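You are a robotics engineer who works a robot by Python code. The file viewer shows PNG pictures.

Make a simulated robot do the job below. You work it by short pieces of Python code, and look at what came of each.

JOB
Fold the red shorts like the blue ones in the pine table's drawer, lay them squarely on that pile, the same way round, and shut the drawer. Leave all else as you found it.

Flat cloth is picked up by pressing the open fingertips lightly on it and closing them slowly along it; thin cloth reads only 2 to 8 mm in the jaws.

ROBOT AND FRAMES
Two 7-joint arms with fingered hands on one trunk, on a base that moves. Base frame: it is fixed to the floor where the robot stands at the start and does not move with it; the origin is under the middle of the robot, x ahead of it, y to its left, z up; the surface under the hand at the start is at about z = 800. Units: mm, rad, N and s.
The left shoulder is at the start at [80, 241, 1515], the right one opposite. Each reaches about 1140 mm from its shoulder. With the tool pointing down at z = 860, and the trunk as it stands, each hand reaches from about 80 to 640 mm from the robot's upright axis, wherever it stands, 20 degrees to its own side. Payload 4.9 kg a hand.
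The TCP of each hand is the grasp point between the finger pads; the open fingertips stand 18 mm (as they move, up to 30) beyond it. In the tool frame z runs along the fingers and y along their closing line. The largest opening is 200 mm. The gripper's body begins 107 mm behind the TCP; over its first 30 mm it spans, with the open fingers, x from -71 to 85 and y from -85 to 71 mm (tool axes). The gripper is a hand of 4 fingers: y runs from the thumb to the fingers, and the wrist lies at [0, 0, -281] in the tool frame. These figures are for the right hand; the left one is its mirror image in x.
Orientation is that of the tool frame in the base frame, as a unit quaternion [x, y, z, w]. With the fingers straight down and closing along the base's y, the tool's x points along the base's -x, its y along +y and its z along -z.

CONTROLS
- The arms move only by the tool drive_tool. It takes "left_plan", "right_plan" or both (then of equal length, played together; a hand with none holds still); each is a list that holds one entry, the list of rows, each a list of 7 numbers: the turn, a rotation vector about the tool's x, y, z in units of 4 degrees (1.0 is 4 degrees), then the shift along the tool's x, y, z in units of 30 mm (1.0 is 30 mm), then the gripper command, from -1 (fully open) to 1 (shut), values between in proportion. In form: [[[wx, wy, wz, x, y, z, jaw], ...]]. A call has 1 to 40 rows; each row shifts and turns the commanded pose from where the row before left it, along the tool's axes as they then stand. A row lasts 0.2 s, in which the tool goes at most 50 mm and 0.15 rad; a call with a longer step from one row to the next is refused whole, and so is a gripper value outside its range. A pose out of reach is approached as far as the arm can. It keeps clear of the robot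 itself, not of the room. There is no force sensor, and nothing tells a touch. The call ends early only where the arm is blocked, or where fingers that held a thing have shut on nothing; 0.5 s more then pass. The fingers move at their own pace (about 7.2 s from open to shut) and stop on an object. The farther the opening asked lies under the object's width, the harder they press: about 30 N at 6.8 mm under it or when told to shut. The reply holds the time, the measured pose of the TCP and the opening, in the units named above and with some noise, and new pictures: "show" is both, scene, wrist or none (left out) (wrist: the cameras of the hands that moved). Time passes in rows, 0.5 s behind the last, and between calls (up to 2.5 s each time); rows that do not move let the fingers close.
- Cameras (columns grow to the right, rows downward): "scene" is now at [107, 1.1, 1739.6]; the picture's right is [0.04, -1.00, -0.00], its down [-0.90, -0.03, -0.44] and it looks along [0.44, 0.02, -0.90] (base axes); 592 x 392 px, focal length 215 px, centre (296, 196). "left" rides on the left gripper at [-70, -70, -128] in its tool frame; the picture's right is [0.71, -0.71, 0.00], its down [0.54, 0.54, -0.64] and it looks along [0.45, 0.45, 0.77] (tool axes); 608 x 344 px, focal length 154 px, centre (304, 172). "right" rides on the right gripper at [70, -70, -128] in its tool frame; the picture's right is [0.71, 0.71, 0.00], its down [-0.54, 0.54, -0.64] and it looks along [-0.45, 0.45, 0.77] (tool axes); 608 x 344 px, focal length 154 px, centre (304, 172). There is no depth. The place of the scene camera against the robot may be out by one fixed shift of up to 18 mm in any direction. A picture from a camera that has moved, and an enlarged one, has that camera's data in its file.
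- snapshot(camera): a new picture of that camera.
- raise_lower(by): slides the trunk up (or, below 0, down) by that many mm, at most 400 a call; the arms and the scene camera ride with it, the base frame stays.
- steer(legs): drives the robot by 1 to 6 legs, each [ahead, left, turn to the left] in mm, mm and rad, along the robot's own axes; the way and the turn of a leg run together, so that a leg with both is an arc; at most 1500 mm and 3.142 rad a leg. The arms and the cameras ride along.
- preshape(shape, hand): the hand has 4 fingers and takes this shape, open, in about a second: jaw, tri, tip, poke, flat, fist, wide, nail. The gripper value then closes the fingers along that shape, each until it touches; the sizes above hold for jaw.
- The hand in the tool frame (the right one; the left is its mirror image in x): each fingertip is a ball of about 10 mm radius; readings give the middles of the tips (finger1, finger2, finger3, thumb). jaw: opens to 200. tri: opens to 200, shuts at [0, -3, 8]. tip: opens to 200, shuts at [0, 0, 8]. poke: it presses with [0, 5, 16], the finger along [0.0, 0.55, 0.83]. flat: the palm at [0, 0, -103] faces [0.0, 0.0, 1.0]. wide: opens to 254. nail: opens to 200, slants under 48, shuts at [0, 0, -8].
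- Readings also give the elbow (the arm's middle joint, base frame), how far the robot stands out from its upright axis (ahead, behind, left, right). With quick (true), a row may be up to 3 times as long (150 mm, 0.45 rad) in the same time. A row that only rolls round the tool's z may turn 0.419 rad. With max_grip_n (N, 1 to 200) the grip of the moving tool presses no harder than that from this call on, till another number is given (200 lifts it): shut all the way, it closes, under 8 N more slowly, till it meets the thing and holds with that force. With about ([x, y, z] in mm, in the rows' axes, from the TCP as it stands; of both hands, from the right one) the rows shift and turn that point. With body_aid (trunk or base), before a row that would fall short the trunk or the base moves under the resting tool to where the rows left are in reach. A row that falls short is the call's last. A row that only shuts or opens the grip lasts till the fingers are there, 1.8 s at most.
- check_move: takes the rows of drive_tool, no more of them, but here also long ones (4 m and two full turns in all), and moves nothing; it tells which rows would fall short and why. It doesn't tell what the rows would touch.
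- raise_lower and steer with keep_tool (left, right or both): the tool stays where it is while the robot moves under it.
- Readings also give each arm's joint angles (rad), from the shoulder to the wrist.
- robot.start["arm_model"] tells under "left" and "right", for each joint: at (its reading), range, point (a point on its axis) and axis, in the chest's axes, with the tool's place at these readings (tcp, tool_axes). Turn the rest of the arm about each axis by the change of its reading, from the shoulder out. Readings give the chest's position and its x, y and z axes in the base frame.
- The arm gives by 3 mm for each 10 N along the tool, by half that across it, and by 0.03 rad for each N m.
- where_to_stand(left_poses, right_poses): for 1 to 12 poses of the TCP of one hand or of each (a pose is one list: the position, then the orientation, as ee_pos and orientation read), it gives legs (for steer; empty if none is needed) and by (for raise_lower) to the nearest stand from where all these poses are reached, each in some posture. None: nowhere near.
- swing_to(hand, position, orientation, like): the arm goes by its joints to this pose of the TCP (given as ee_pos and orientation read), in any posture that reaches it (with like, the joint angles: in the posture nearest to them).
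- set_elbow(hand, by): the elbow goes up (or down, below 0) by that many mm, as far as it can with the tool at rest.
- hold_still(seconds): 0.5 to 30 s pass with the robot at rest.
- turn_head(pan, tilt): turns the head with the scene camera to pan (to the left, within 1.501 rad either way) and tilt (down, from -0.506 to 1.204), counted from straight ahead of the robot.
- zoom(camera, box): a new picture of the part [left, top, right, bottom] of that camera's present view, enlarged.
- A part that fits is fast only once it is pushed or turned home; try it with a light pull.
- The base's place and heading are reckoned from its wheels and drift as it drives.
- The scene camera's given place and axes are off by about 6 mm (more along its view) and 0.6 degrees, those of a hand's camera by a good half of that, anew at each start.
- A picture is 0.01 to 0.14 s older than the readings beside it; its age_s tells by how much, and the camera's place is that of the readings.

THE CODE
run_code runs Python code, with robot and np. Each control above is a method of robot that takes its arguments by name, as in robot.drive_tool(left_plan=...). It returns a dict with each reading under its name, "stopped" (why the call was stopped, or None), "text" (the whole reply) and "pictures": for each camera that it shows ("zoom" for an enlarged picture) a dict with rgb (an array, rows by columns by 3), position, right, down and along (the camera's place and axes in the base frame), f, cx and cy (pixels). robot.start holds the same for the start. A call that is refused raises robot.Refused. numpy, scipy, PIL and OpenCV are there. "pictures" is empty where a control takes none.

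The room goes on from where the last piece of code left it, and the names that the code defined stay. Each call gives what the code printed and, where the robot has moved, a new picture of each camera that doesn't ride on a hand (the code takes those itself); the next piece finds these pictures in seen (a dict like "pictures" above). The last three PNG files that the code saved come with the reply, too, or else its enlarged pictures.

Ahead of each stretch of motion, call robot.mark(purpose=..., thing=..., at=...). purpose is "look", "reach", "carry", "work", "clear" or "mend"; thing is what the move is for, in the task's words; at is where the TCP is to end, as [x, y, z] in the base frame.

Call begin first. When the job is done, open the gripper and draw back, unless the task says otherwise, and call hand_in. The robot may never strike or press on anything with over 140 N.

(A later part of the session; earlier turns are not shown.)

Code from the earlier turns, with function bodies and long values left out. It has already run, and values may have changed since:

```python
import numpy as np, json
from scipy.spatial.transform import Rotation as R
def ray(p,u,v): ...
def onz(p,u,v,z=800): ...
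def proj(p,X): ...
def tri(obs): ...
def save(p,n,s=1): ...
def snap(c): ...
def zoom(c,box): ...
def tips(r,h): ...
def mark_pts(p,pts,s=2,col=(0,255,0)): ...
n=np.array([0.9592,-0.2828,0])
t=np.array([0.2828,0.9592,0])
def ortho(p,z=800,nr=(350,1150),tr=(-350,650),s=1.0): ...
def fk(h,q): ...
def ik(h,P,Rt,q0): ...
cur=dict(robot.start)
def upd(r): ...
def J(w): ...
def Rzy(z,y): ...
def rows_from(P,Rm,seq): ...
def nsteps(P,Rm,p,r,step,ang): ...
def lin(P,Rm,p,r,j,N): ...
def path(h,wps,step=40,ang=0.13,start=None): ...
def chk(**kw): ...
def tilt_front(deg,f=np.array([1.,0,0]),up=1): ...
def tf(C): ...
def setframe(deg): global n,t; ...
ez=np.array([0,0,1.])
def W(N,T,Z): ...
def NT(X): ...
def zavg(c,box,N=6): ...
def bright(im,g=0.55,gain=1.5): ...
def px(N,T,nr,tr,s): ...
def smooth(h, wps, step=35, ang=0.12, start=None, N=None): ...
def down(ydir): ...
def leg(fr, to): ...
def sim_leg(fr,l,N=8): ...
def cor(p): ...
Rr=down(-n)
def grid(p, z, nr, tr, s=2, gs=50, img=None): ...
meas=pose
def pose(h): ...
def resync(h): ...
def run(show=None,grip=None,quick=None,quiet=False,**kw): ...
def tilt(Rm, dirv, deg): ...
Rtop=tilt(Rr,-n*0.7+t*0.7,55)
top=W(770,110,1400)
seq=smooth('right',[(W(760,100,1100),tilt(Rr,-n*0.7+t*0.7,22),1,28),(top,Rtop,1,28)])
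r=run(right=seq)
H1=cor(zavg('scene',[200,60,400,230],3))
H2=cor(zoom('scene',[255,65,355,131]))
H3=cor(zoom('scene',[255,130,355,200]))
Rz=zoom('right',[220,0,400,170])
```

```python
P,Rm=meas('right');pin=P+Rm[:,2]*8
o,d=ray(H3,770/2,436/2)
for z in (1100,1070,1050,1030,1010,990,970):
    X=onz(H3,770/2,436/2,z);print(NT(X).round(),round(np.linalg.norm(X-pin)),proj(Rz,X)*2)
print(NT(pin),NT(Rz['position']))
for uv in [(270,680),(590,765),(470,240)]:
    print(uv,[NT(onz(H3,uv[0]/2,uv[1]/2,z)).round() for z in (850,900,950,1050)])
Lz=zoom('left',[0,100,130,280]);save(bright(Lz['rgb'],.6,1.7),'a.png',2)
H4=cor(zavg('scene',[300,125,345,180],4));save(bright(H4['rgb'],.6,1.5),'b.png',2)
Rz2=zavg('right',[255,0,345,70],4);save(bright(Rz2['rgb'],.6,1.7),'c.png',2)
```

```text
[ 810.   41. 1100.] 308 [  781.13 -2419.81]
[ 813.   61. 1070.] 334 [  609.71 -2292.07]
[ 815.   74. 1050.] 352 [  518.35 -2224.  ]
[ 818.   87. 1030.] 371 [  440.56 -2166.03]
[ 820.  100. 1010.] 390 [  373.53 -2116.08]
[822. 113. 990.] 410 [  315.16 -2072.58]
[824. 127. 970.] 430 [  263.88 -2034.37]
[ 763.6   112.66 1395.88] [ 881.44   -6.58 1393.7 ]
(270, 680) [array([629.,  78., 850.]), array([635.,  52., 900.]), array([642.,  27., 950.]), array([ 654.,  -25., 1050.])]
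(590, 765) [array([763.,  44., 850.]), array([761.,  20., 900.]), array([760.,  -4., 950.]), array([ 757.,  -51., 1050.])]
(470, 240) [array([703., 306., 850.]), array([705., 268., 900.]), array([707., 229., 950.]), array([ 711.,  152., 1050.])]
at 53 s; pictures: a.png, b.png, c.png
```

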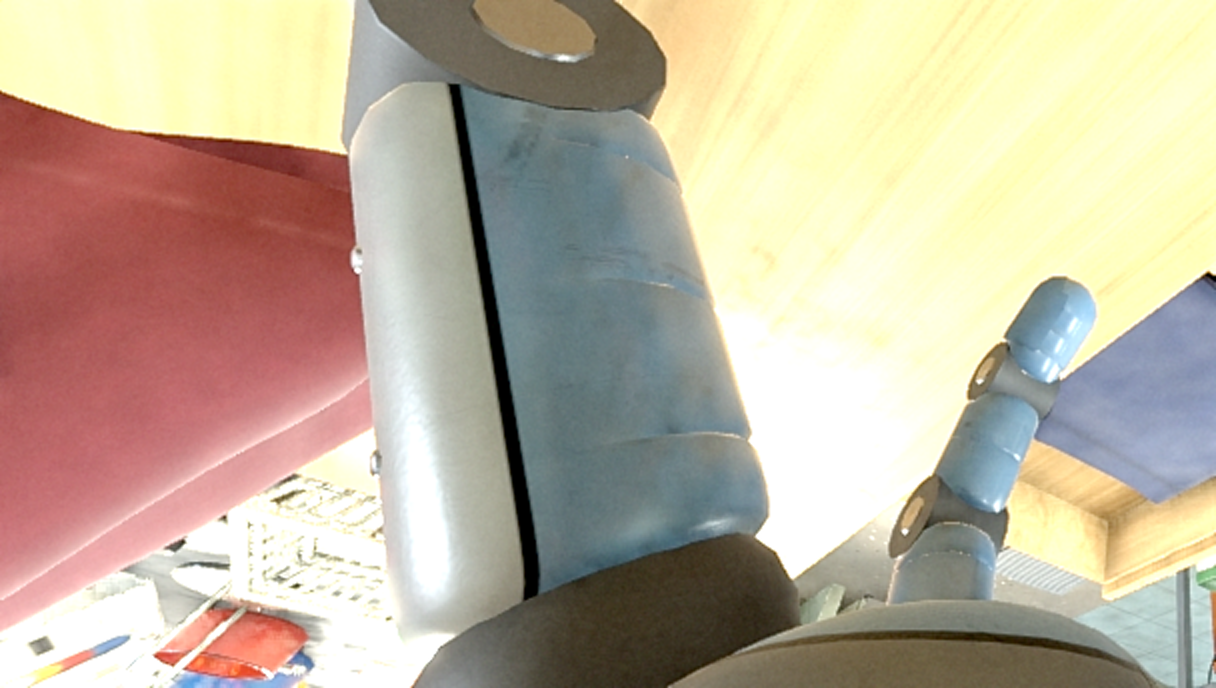

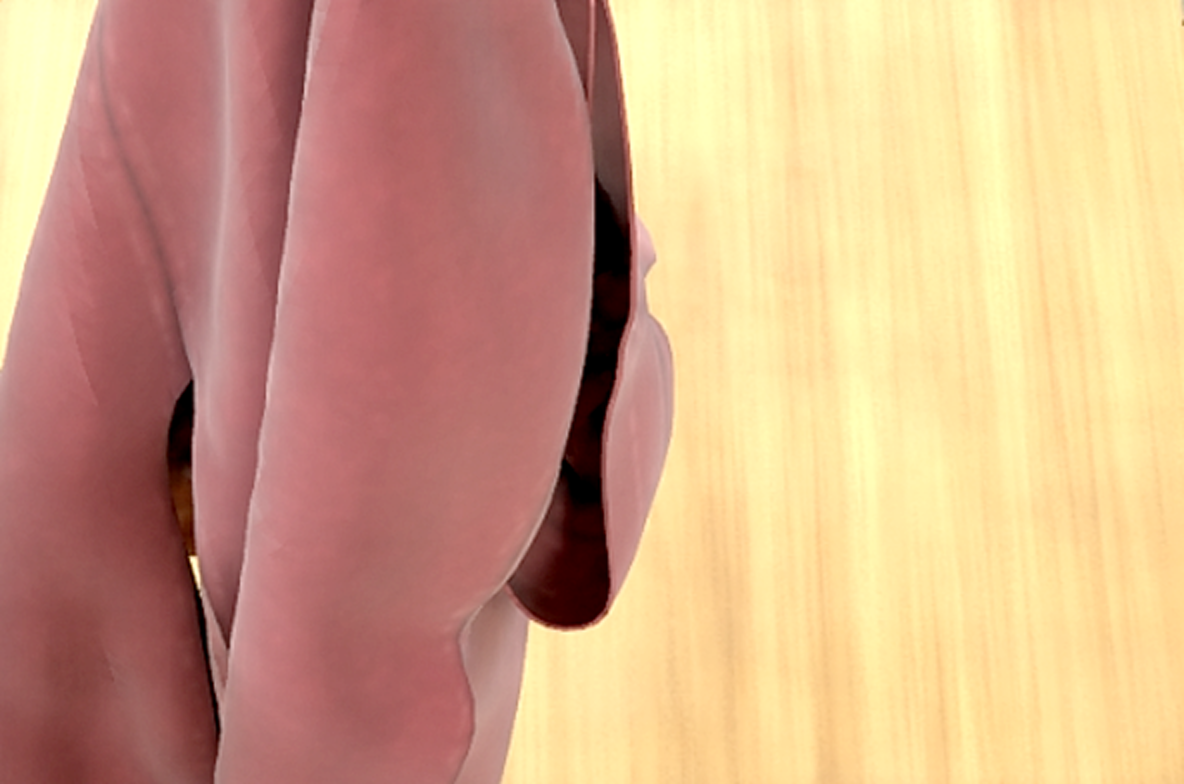

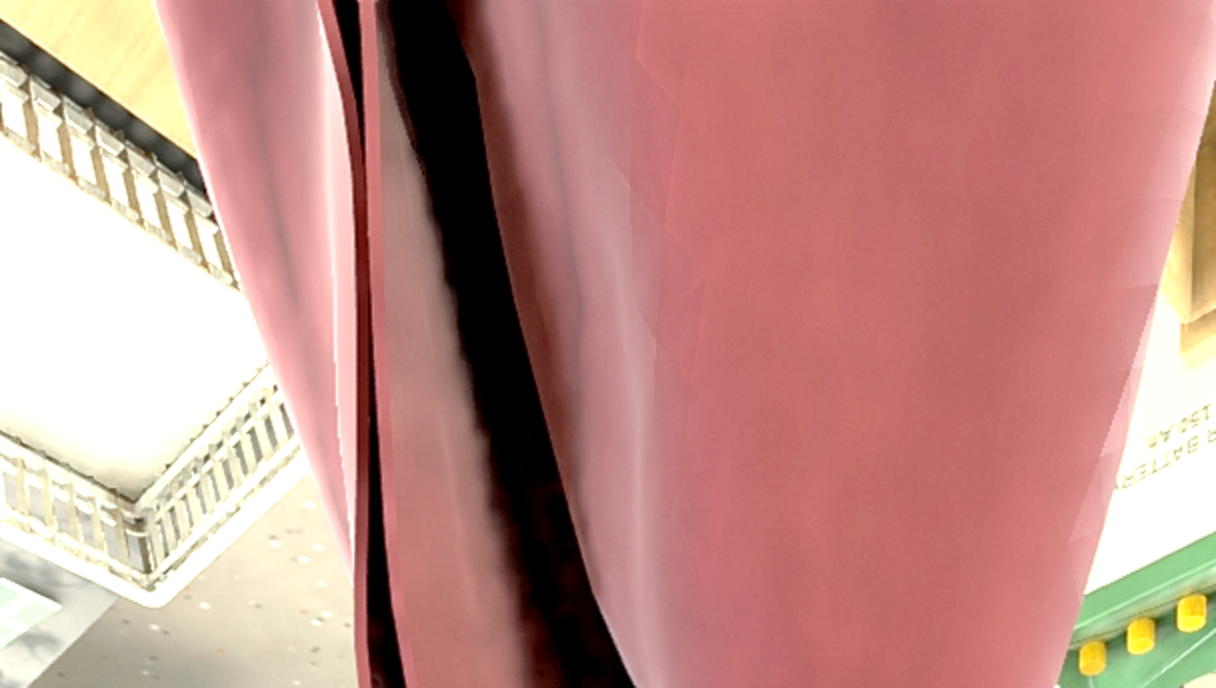

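```python
def yaw(Rm,deg): return R.from_rotvec(ez*np.radians(deg)).as_matrix()@Rm
def roll(Rm,deg): return Rm@R.from_rotvec([0,0,np.radians(deg)]).as_matrix()
def dirv(deg): return n*np.cos(np.radians(deg))+t*np.sin(np.radians(deg))
Rr2=tilt(yaw(Rr,-115),dirv(120),45)
top2=W(830,100,1400)
dL=dirv(30)
for rl in (45,-45,135,-135):
    RL=roll(tilt_front(15,dL,1),rl)
    Ls=W(775,65,1030)-RL[:,2]*170
    N=22
    sr=lin(*pose('right'),top2,Rr2,1,N);sl=lin(*pose('left'),Ls,RL,J(90),N)
    print(rl,np.degrees(np.linalg.norm(R.from_matrix(pose('left')[1].T@RL).as_rotvec())),'cam',NT(RL@np.array([-70,-70,-128])),chk(left=sl,right=sr).split('left fingertips')[0])
```

```text
45 121.86173421848565 cam [-129.26  -74.63  -62.49] every row is in reach

-45 76.12495491471468 cam [ -57.58 -147.55   33.13] every row is in reach

135 168.49601455002897 cam [-156.57   23.91   33.13] every row is in reach

-135 102.25332521895959 cam [-84.88 -49.01 128.75] every row is in reach
at 53 s; pictures: scene
```

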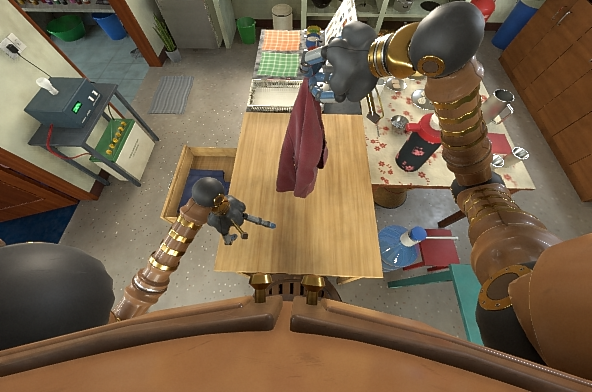

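```python
RL=roll(tilt_front(15,dL,1),-45)
Ls=W(775,65,1030)-RL[:,2]*170
robot.mark(purpose='reach',thing='red shorts (other end of the waistband)',at=W(775,65,1030).tolist())
r=upd(robot.preshape(shape='jaw',hand='left'))
def ease(P,Rm,p,r,j,N):
    rv=R.from_matrix(Rm.T@r).as_rotvec();out=[]
    for k in range(1,N+1):
        u=k/N;s=0.5*u+0.5*(3*u*u-2*u**3)
        out.append((P+(p-P)*s,Rm@R.from_rotvec(rv*s).as_matrix(),j))
    return out
N=22
r=run(left=ease(*pose('left'),Ls,RL,J(90),N),right=ease(*pose('right'),top2,Rr2,1,N))
```

```text
left NT [ 633.99  -17.4  1075.  ] err [ 1.2 -0.3  1. ] rot err 0.001 w 90.0 q [-0.75, -0.656, 0.649, 2.241, 1.504, -0.871, -0.403]
right NT [ 828.74   98.4  1400.  ] err [-1.26 -1.6   0.  ] rot err 0.009 w 16.7 q [0.833, 1.176, -1.079, 2.541, 1.037, -1.73, 1.812]
t 59.6 rows 22
at 60 s; pictures: scene
```

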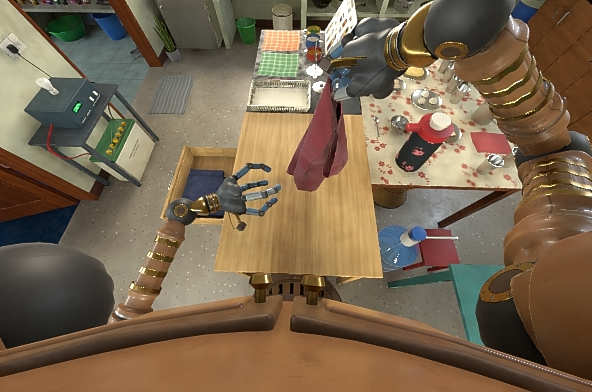

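```python
H5=cor(zoom('scene',[240,95,400,215]));save(bright(H5['rgb'],.7,1.6),'a.png',2)
L5=snap('left');save(bright(L5['rgb'],.7,1.6),'b.png',2)
R6=snap('right');save(bright(R6['rgb'],.7,1.6),'c.png',2)
```

```text
at 60 s; pictures: a.png, b.png, c.png
```

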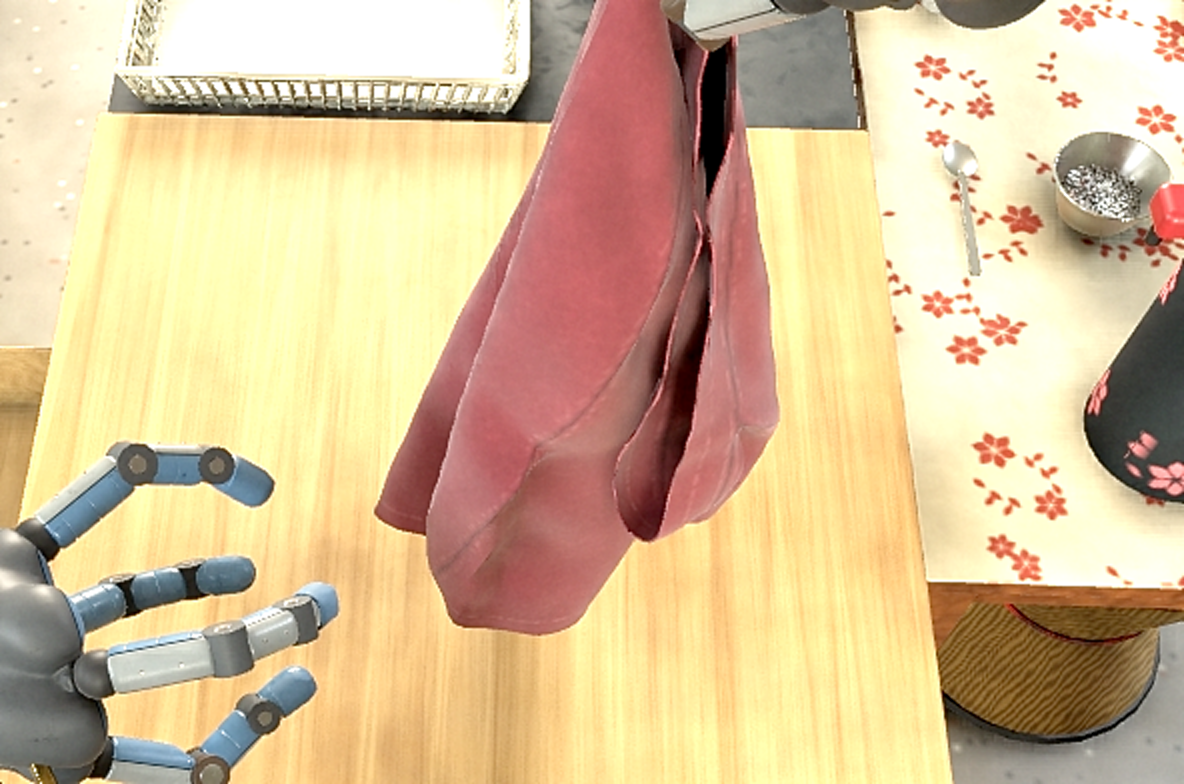

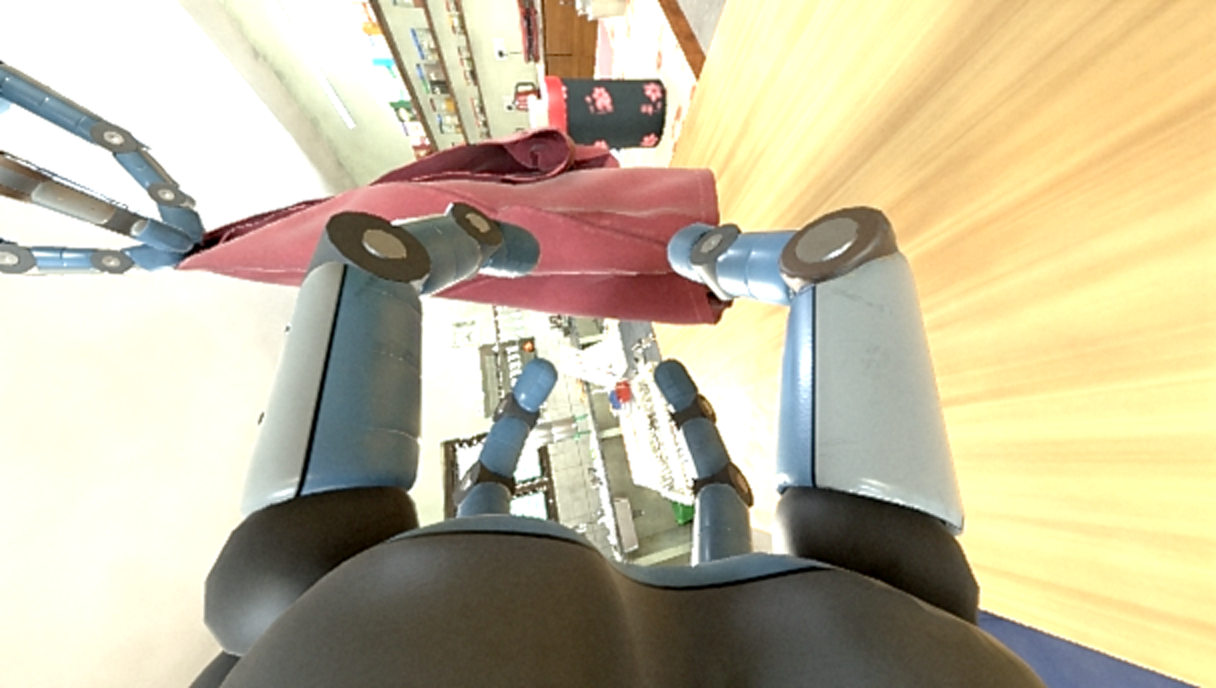

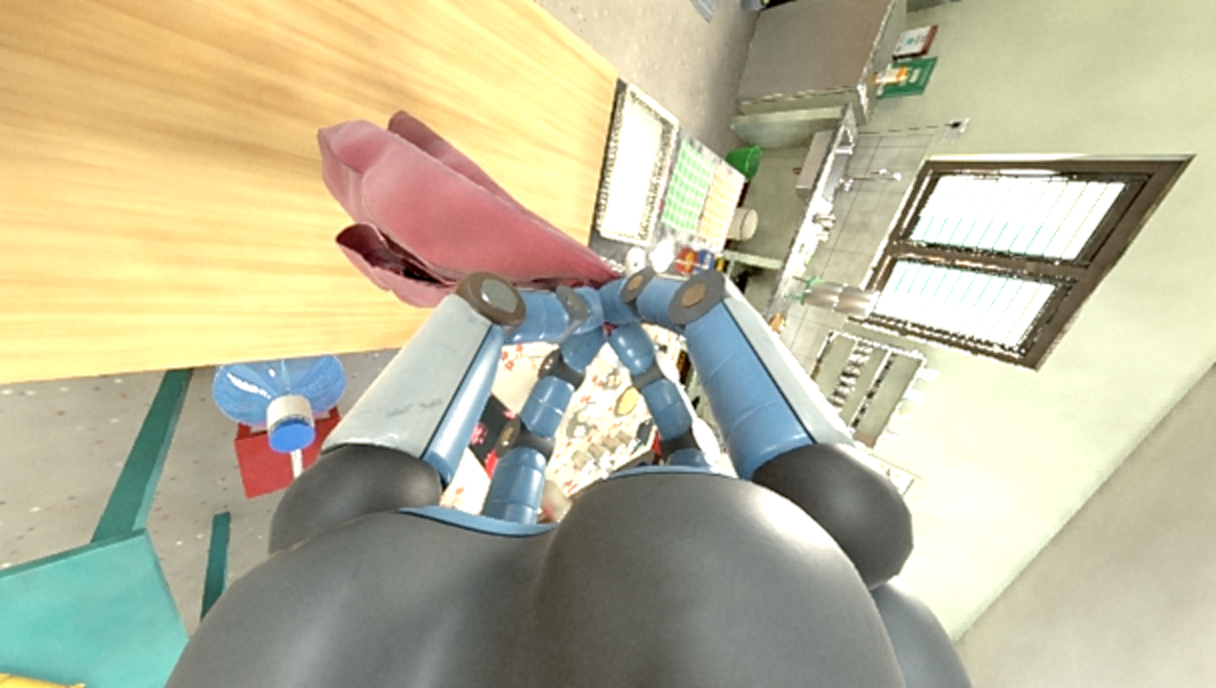

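```python
H6=cor(zoom('scene',[305,135,365,185]));save(bright(H6['rgb'],.7,1.6),'a.png',2)
L6=zoom('left',[215,45,335,113]);save(bright(L6['rgb'],.6,1.7),'b.png',2)
R7=zoom('right',[140,90,260,158]);save(bright(R7['rgb'],.7,1.5),'c.png',2)
print(NT(H6['position']),NT(L6['position']),NT(R7['position']))
```

```text
[ 737.99 -376.89 1737.1 ] [ 576.47 -165.49 1108.4 ] [ 782.32  -18.58 1502.4 ]
at 60 s; pictures: a.png, b.png, c.png
```

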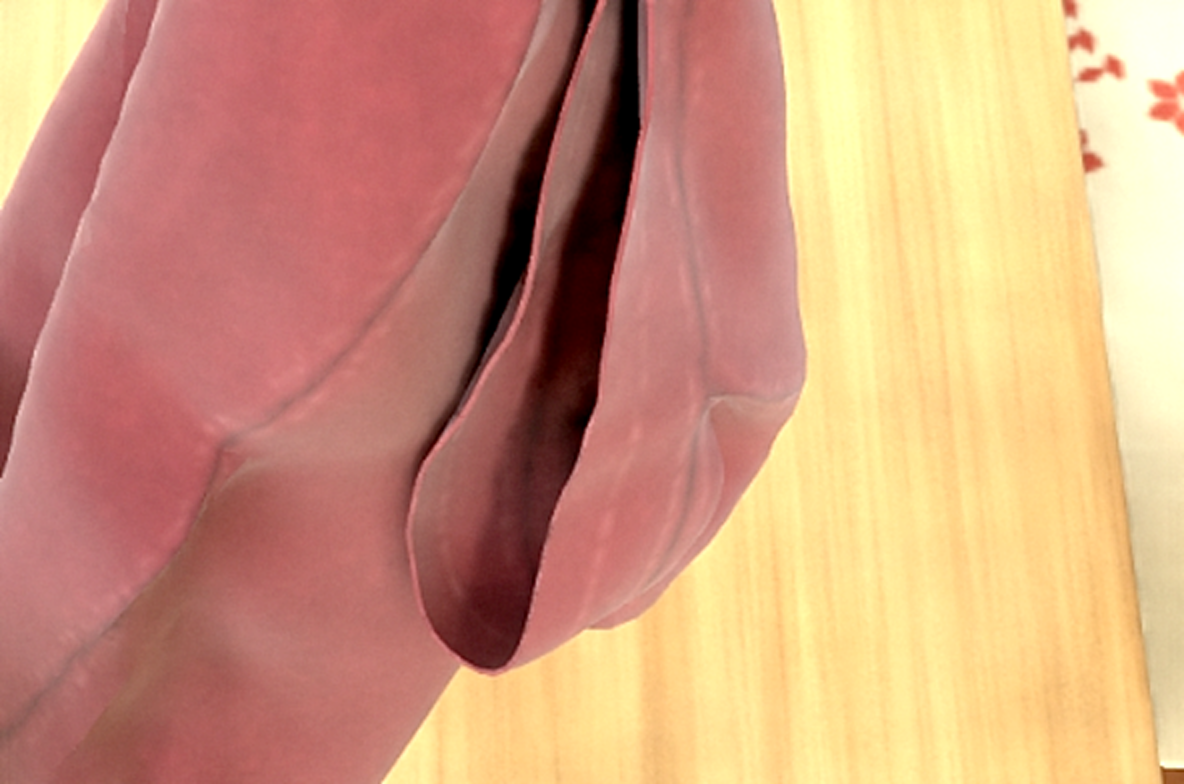

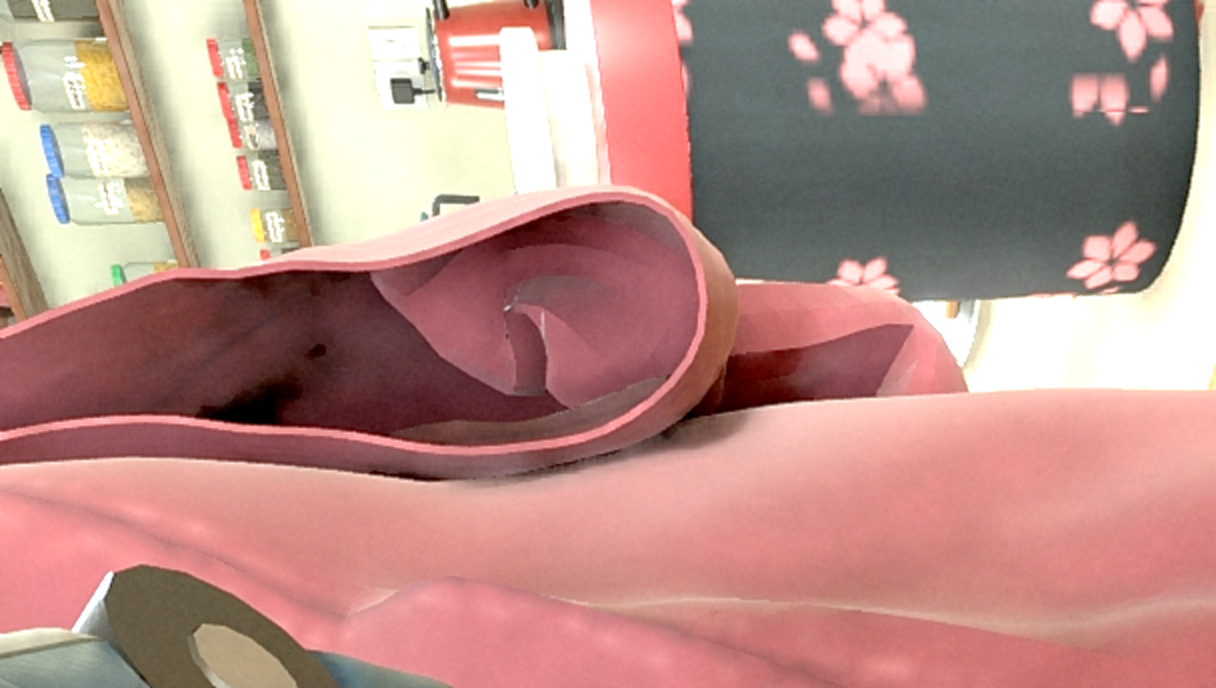

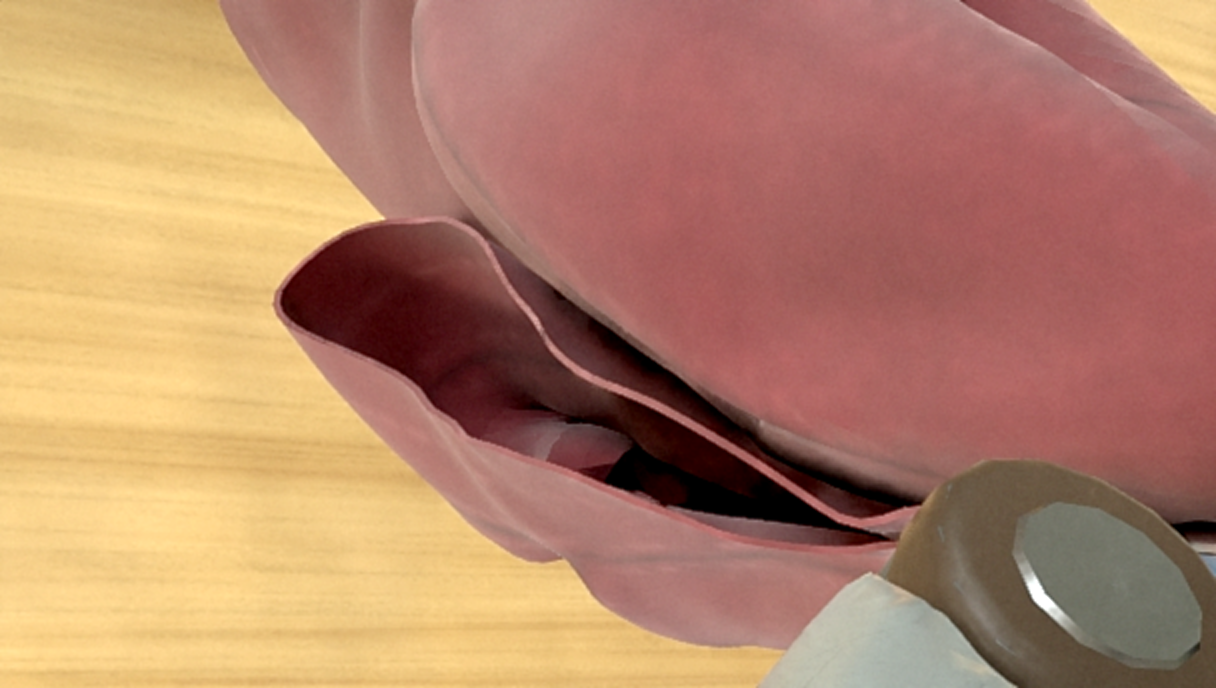

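```python
def dpoly(pt,poly):
    poly=np.array(poly,float)/2;a=poly[:-1];b=poly[1:];d=b-a
    s=np.clip(((pt-a)*d).sum(1)/(d*d).sum(1),0,1);return np.linalg.norm(a+s[:,None]*d-pt,axis=1).min()
Hright=[(645,0),(643,130),(615,280),(597,410),(548,520),(530,620),(512,660),(495,672)]
Hleft=[(603,0),(545,195),(520,320),(470,400),(422,470),(410,530),(425,610),(465,660),(495,672)]
Rright=[(890,545),(760,540),(600,485),(470,437),(410,380),(330,340),(285,315),(277,298)]
Rleft=[(860,525),(750,455),(650,400),(570,365),(510,290),(480,235),(440,220),(360,228),(300,265),(277,298)]
Lright=[(10,335),(170,277),(380,266),(480,238),(560,205),(620,196),(680,230),(703,290)]
Lleft=[(10,435),(150,420),(330,432),(460,451),(560,442),(640,410),(690,355)]
for Lp,Hp,Rp in ((Lright,Hright+Hleft[::-1][1:3],Rright+Rleft[::-1][1:3]),(Lleft,Hleft+Hright[::-1][1:2],Rleft+Rright[::-1][1:2])):
    for u,v in Lp:
        o,d=ray(L6,u/2,v/2);ss=np.arange(230,450,1.)
        e=[dpoly(proj(H6,o+s*d),Hp)**2+dpoly(proj(R7,o+s*d),Rp)**2 for s in ss];s=ss[np.argmin(e)]
        X=o+s*d;print((u,v),NT(X).round(),round(np.sqrt(min(e)),1),round(np.linalg.norm(X-meas('right')[0])))
X,e=tri([(H6,495/2,672/2),(R7,277/2,298/2)]);print(NT(X),e,proj(L6,X)*2)
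X,e=tri([(H6,228/2,440/2),(L6,350/2,612/2)]);print('leg1 seam kink',NT(X),e)
X,e=tri([(H6,712/2,398/2),(R7,565/2,557/2)]);print('band kink',NT(X),e)
```

```text
(10, 335) [ 850.   47. 1177.] 2.3 230
(170, 277) [ 850.   37. 1148.] 8.4 260
(380, 266) [ 847.   34. 1113.] 2.0 295
(480, 238) [ 846.   29. 1095.] 3.2 313
(560, 205) [ 846.   24. 1081.] 7.1 328
(620, 196) [ 848.   24. 1071.] 12.7 338
(680, 230) [ 843.   27. 1061.] 4.9 347
(703, 290) [ 836.   33. 1058.] 3.5 348
(10, 435) [ 833.   52. 1180.] 2.4 225
(150, 420) [ 833.   51. 1157.] 10.0 248
(330, 432) [ 817.   41. 1126.] 2.9 280
(460, 451) [ 820.   49. 1105.] 1.1 299
(560, 442) [ 821.   49. 1087.] 0.6 317
(640, 410) [ 824.   46. 1072.] 1.3 332
(690, 355) [ 828.   39. 1062.] 3.8 343
[ 842.1    25.78 1067.24] [array([0.7, 0. ]), array([-0.2, -0.9])] [645.99 228.44]
leg1 seam kink [ 777.61   43.81 1127.81] [array([3.3, 3.9]), array([-1.5,  6.7])]
band kink [ 881.28   62.16 1125.39] [array([-2.6,  0.4]), array([0.2, 2.7])]
at 60 s; pictures: none, as the robot has not moved
```

```python
RL2=roll(tilt_front(5,dirv(68),1),-45)
G2=W(843,45,1074)
seq=smooth('left',[(W(730,-70,1080),roll(tilt_front(10,dirv(52),1),-45),J(60),25),(G2-RL2[:,2]*100,RL2,J(60),22),(G2-RL2[:,2]*55,RL2,J(60),15)])
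print(len(seq),chk(left=seq+lin(*seq[-1][:2],G2,RL2,J(60),3)))
```

```text
12 every row is in reach
left fingertips at the last pose, as now bent (base frame): [[857.0, -220.0, 1112.0], [798.0, -172.0, 1112.0], [793.0, -176.0, 1035.0], [853.0, -225.0, 1035.0]]
at 60 s; pictures: scene
```

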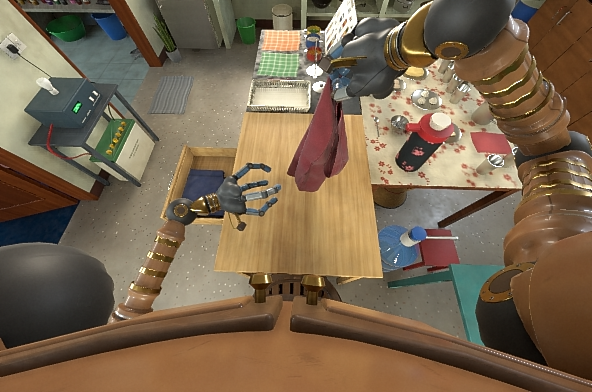

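```python
robot.mark(purpose='reach',thing='red shorts (other end of the waistband)',at=G2.tolist())
r=run(left=seq)
H7=cor(zoom('scene',[285,135,375,205]));save(bright(H7['rgb'],.7,1.6),'a.png',2)
L7=zoom('left',[190,60,420,220]);save(bright(L7['rgb'],.6,1.7),'b.png',2)
R8=zoom('right',[100,70,280,172]);save(bright(R8['rgb'],.7,1.5),'c.png',2)
```

```text
left NT [ 823.68   -6.46 1078.7 ] err [ 1.21 -0.66 -0.09] rot err 0.004 w 60.1 q [-1.213, -0.459, 0.106, 2.147, 1.873, 0.766, -1.056]
t 66.5 rows 12
at 67 s; pictures: scene, a.png, b.png, c.png
```

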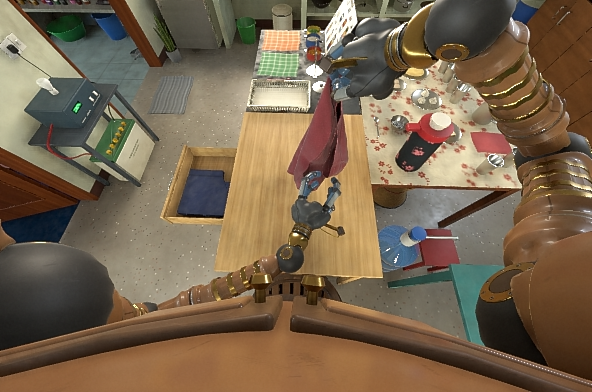

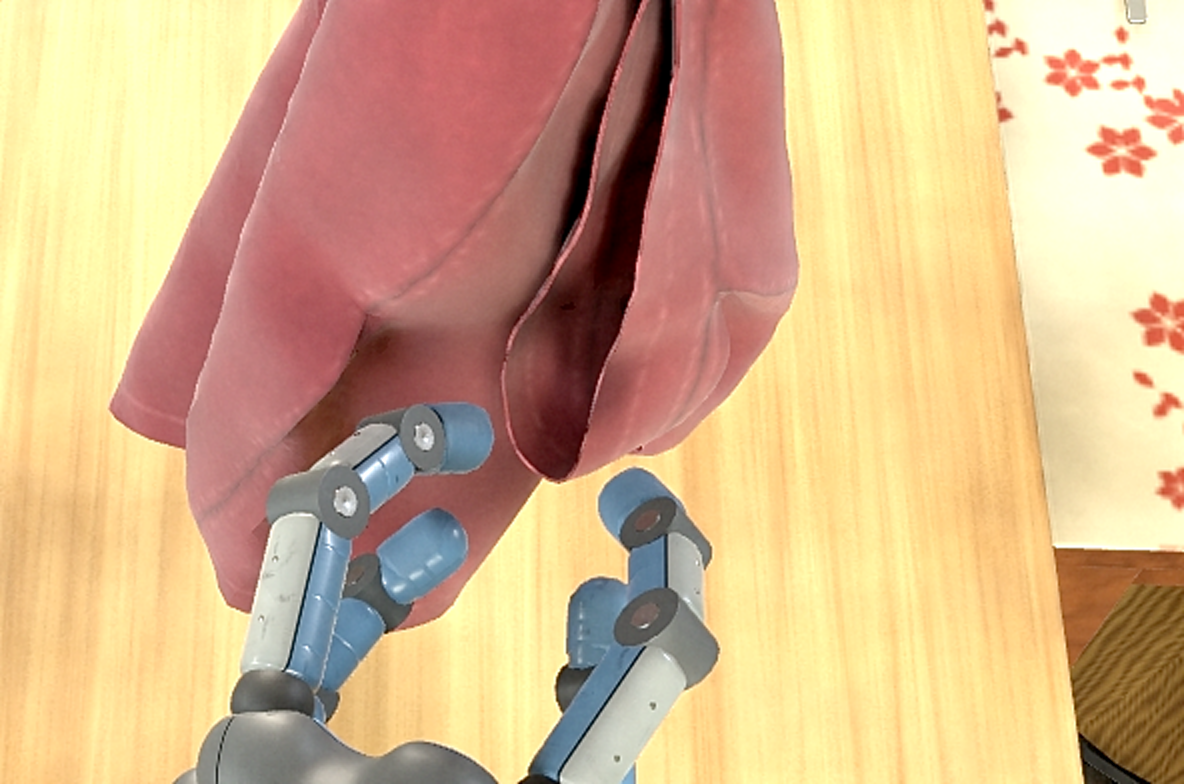

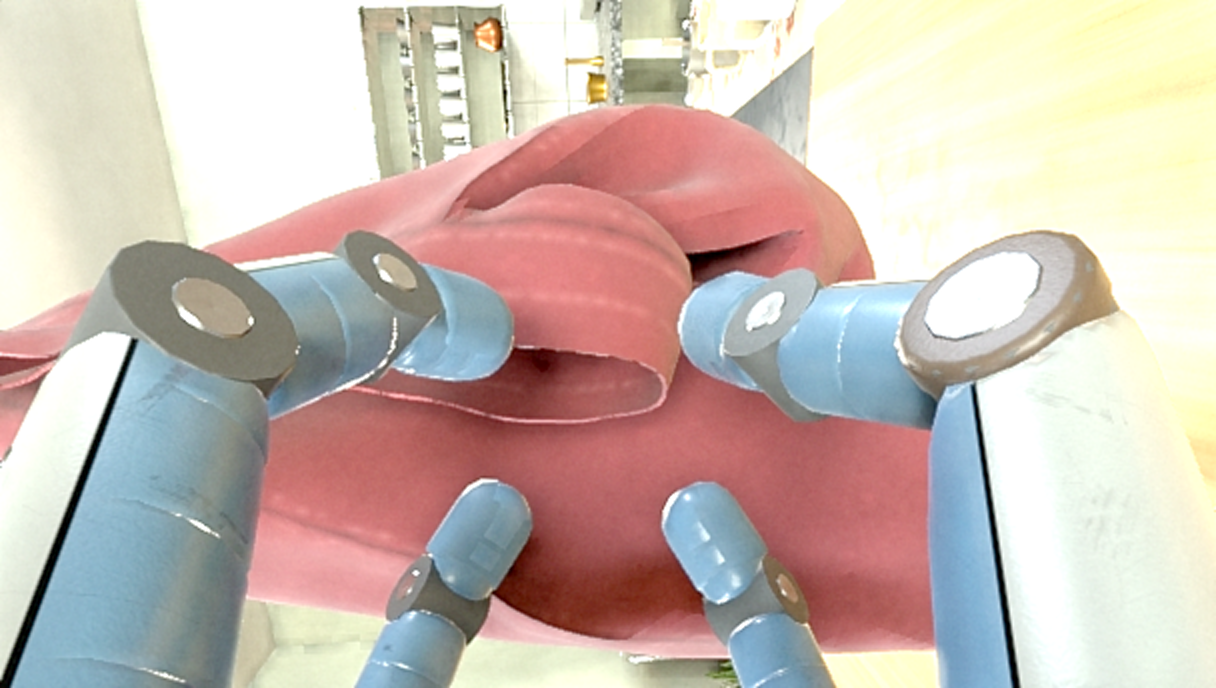

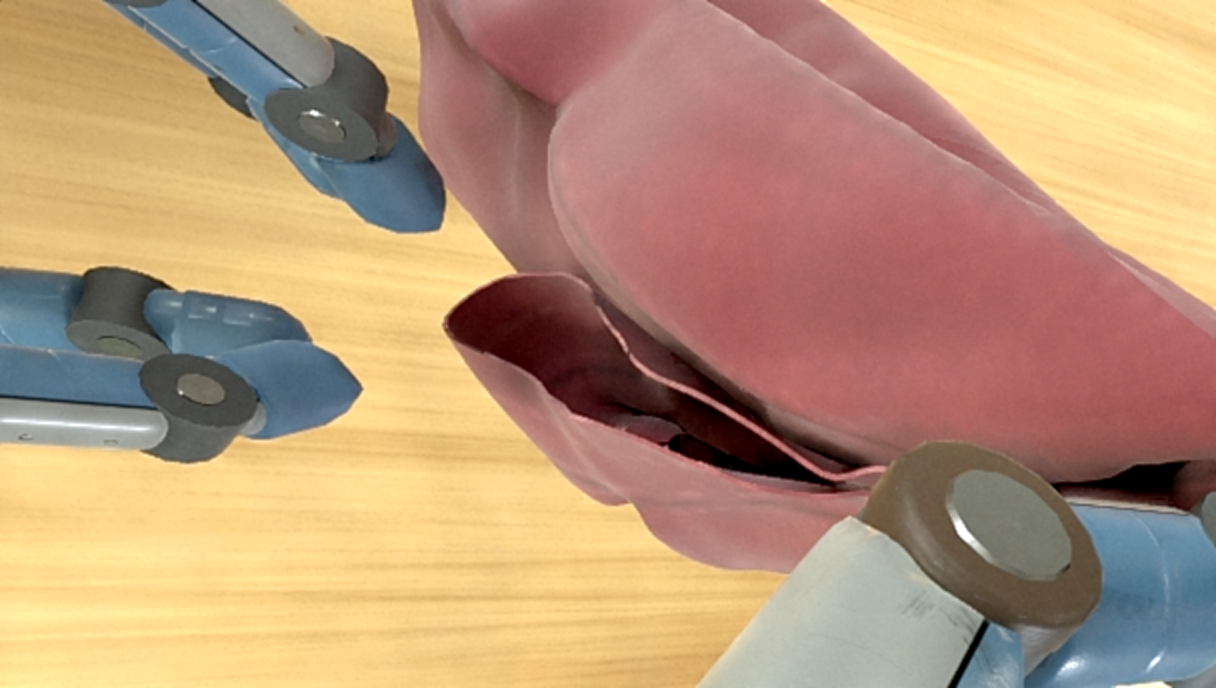

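```python
X,e=tri([(H7,557/2,481/2),(R8,446/2,325/2),(L7,660/2,375/2)]);print(NT(X),e, RL2.T@(X-G2))
X2,e=tri([(H7,503/2,375/2),(L7,560/2,422/2)]);print(NT(X2),e)
r=run(left=path('left',[(G2,RL2,J(60),12)]))
H7=cor(zoom('scene',[285,135,375,205]));save(bright(H7['rgb'],.7,1.6),'a.png',2)
L7=zoom('left',[190,60,420,220]);save(bright(L7['rgb'],.6,1.7),'b.png',2)
R8=zoom('right',[100,70,280,172]);save(bright(R8['rgb'],.7,1.5),'c.png',2)
```

```text
[ 837.6    26.99 1060.69] [array([2. , 2.4]), array([ 2.6, -1.8]), array([-1.2,  0.1])] [  9.3  -11.76 -17.48]
[ 817.95   51.17 1089.  ] [array([ 2.9, -0.9]), array([0.9, 2.8])]
left NT [ 844.58   44.89 1074.  ] err [ 1.58 -0.11  0.  ] rot err 0.004 w 60.1 q [-1.213, -0.358, 0.199, 2.065, 1.957, 0.689, -1.122]
t 67.9 rows 5
at 70 s; pictures: scene, a.png, b.png, c.png
```

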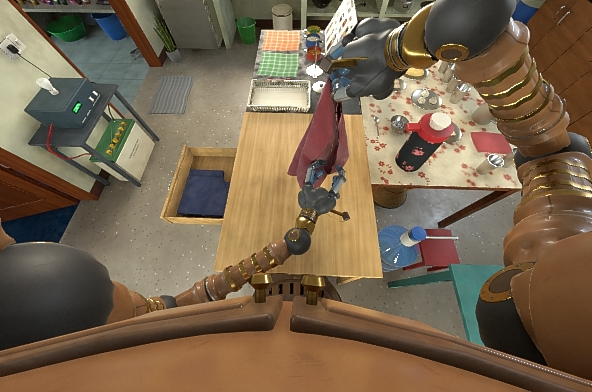

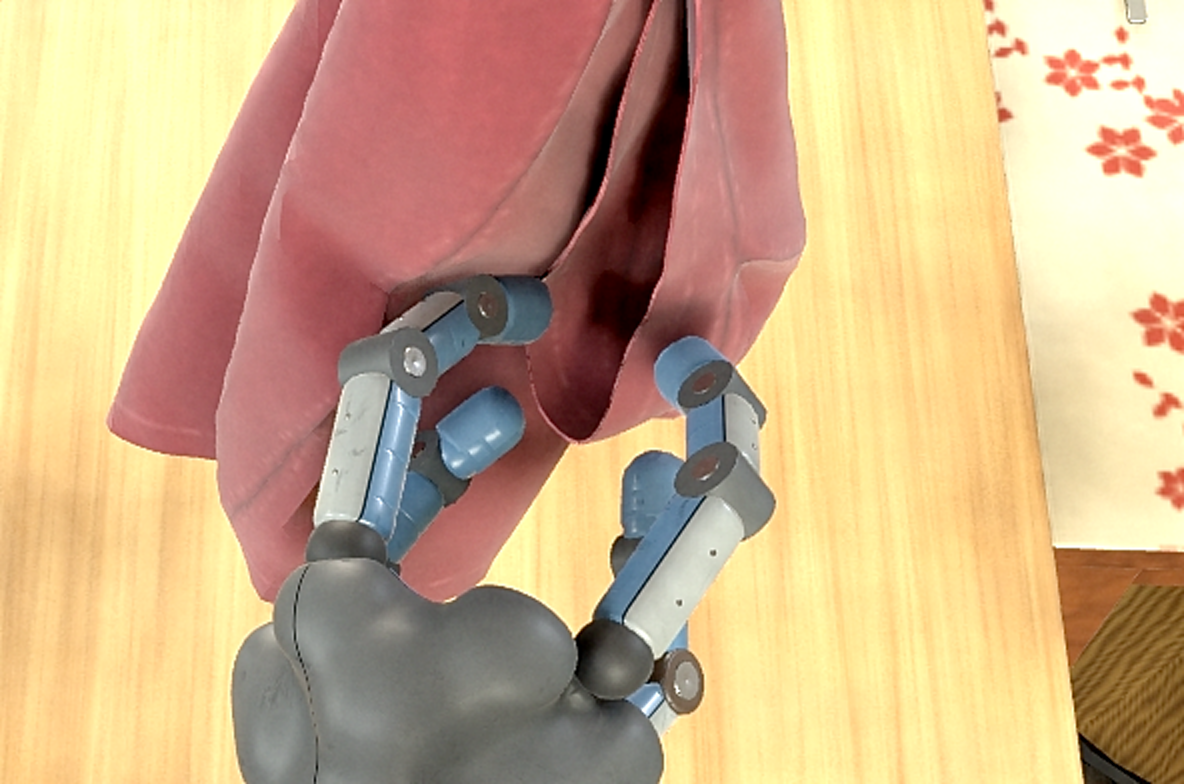

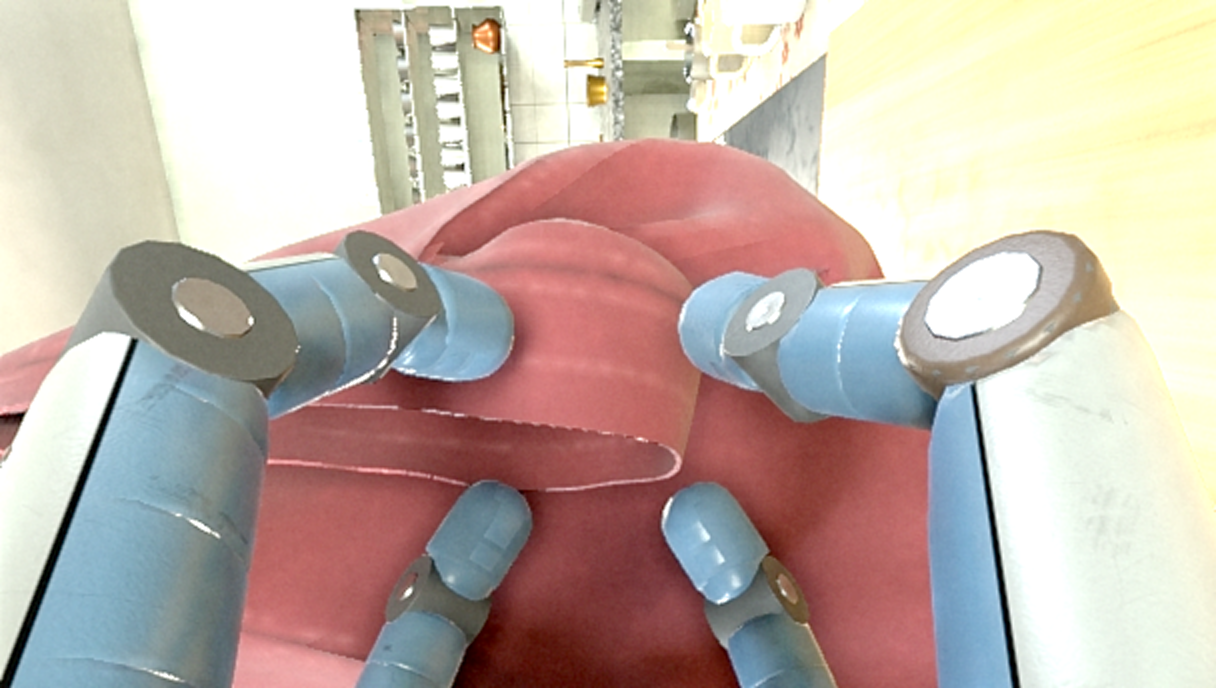

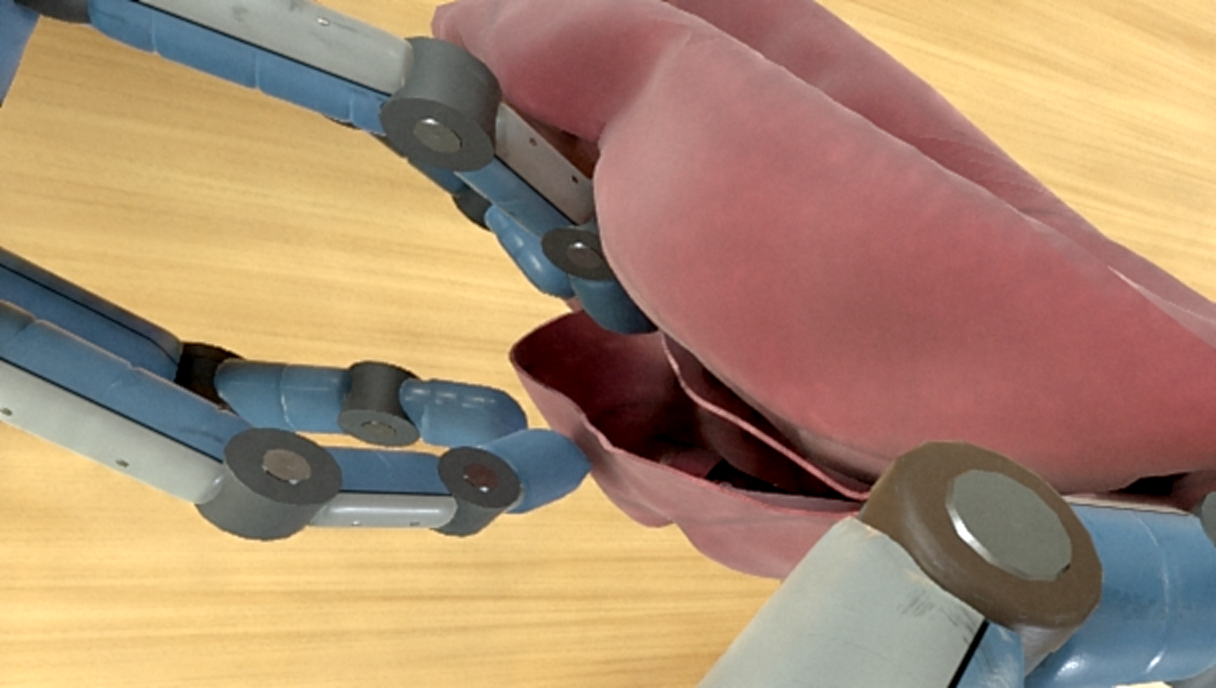

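```python
Pm,Rm=meas('left')
X,e=tri([(H7,580/2,442/2),(R8,512/2,357/2),(L7,678/2,458/2)]);print(NT(X),e,Rm.T@(X-Pm))
X2,e=tri([(H7,527/2,350/2),(L7,570/2,490/2),(R8,575/2,313/2)]);print(NT(X2),e,Rm.T@(X2-Pm))
print([NT(x).round() for x in tips(cur,'left')])
```

```text
[ 844.99   42.99 1057.86] [array([0.3, 3.6]), array([ 2.3, -3.1]), array([-3.1, -3.9])] [ 10.65 -12.28  -0.16]
[ 827.7    58.77 1084.23] [array([4.8, 6.4]), array([-1.9,  5.7]), array([9.1, 0.9])] [ 7.2  22.33  5.59]
[array([ 874.,   44., 1100.]), array([ 823.,   65., 1101.]), array([ 821.,   61., 1046.]), array([ 873.,   39., 1044.])]
at 70 s; pictures: none, as the robot has not moved
```

```python
G3=G2+W(5,16,-9)
r=run(left=lin(G2,RL2,G3,RL2,J(54),3))
L7=zoom('left',[190,60,420,220]);H7=cor(zoom('scene',[285,135,375,205]));R8=zoom('right',[100,70,280,172])
save(bright(H7['rgb'],.7,1.6),'a.png',2);save(bright(L7['rgb'],.6,1.7),'b.png',2);save(bright(R8['rgb'],.7,1.5),'c.png',2)
```

```text
left NT [ 849.29   59.93 1065.2 ] err [ 1.29 -1.07  0.2 ] rot err 0.004 w 53.6 q [-1.204, -0.33, 0.22, 2.021, 1.958, 0.656, -1.119]
t 71.0 rows 3
at 73 s; pictures: scene, a.png, b.png, c.png
```

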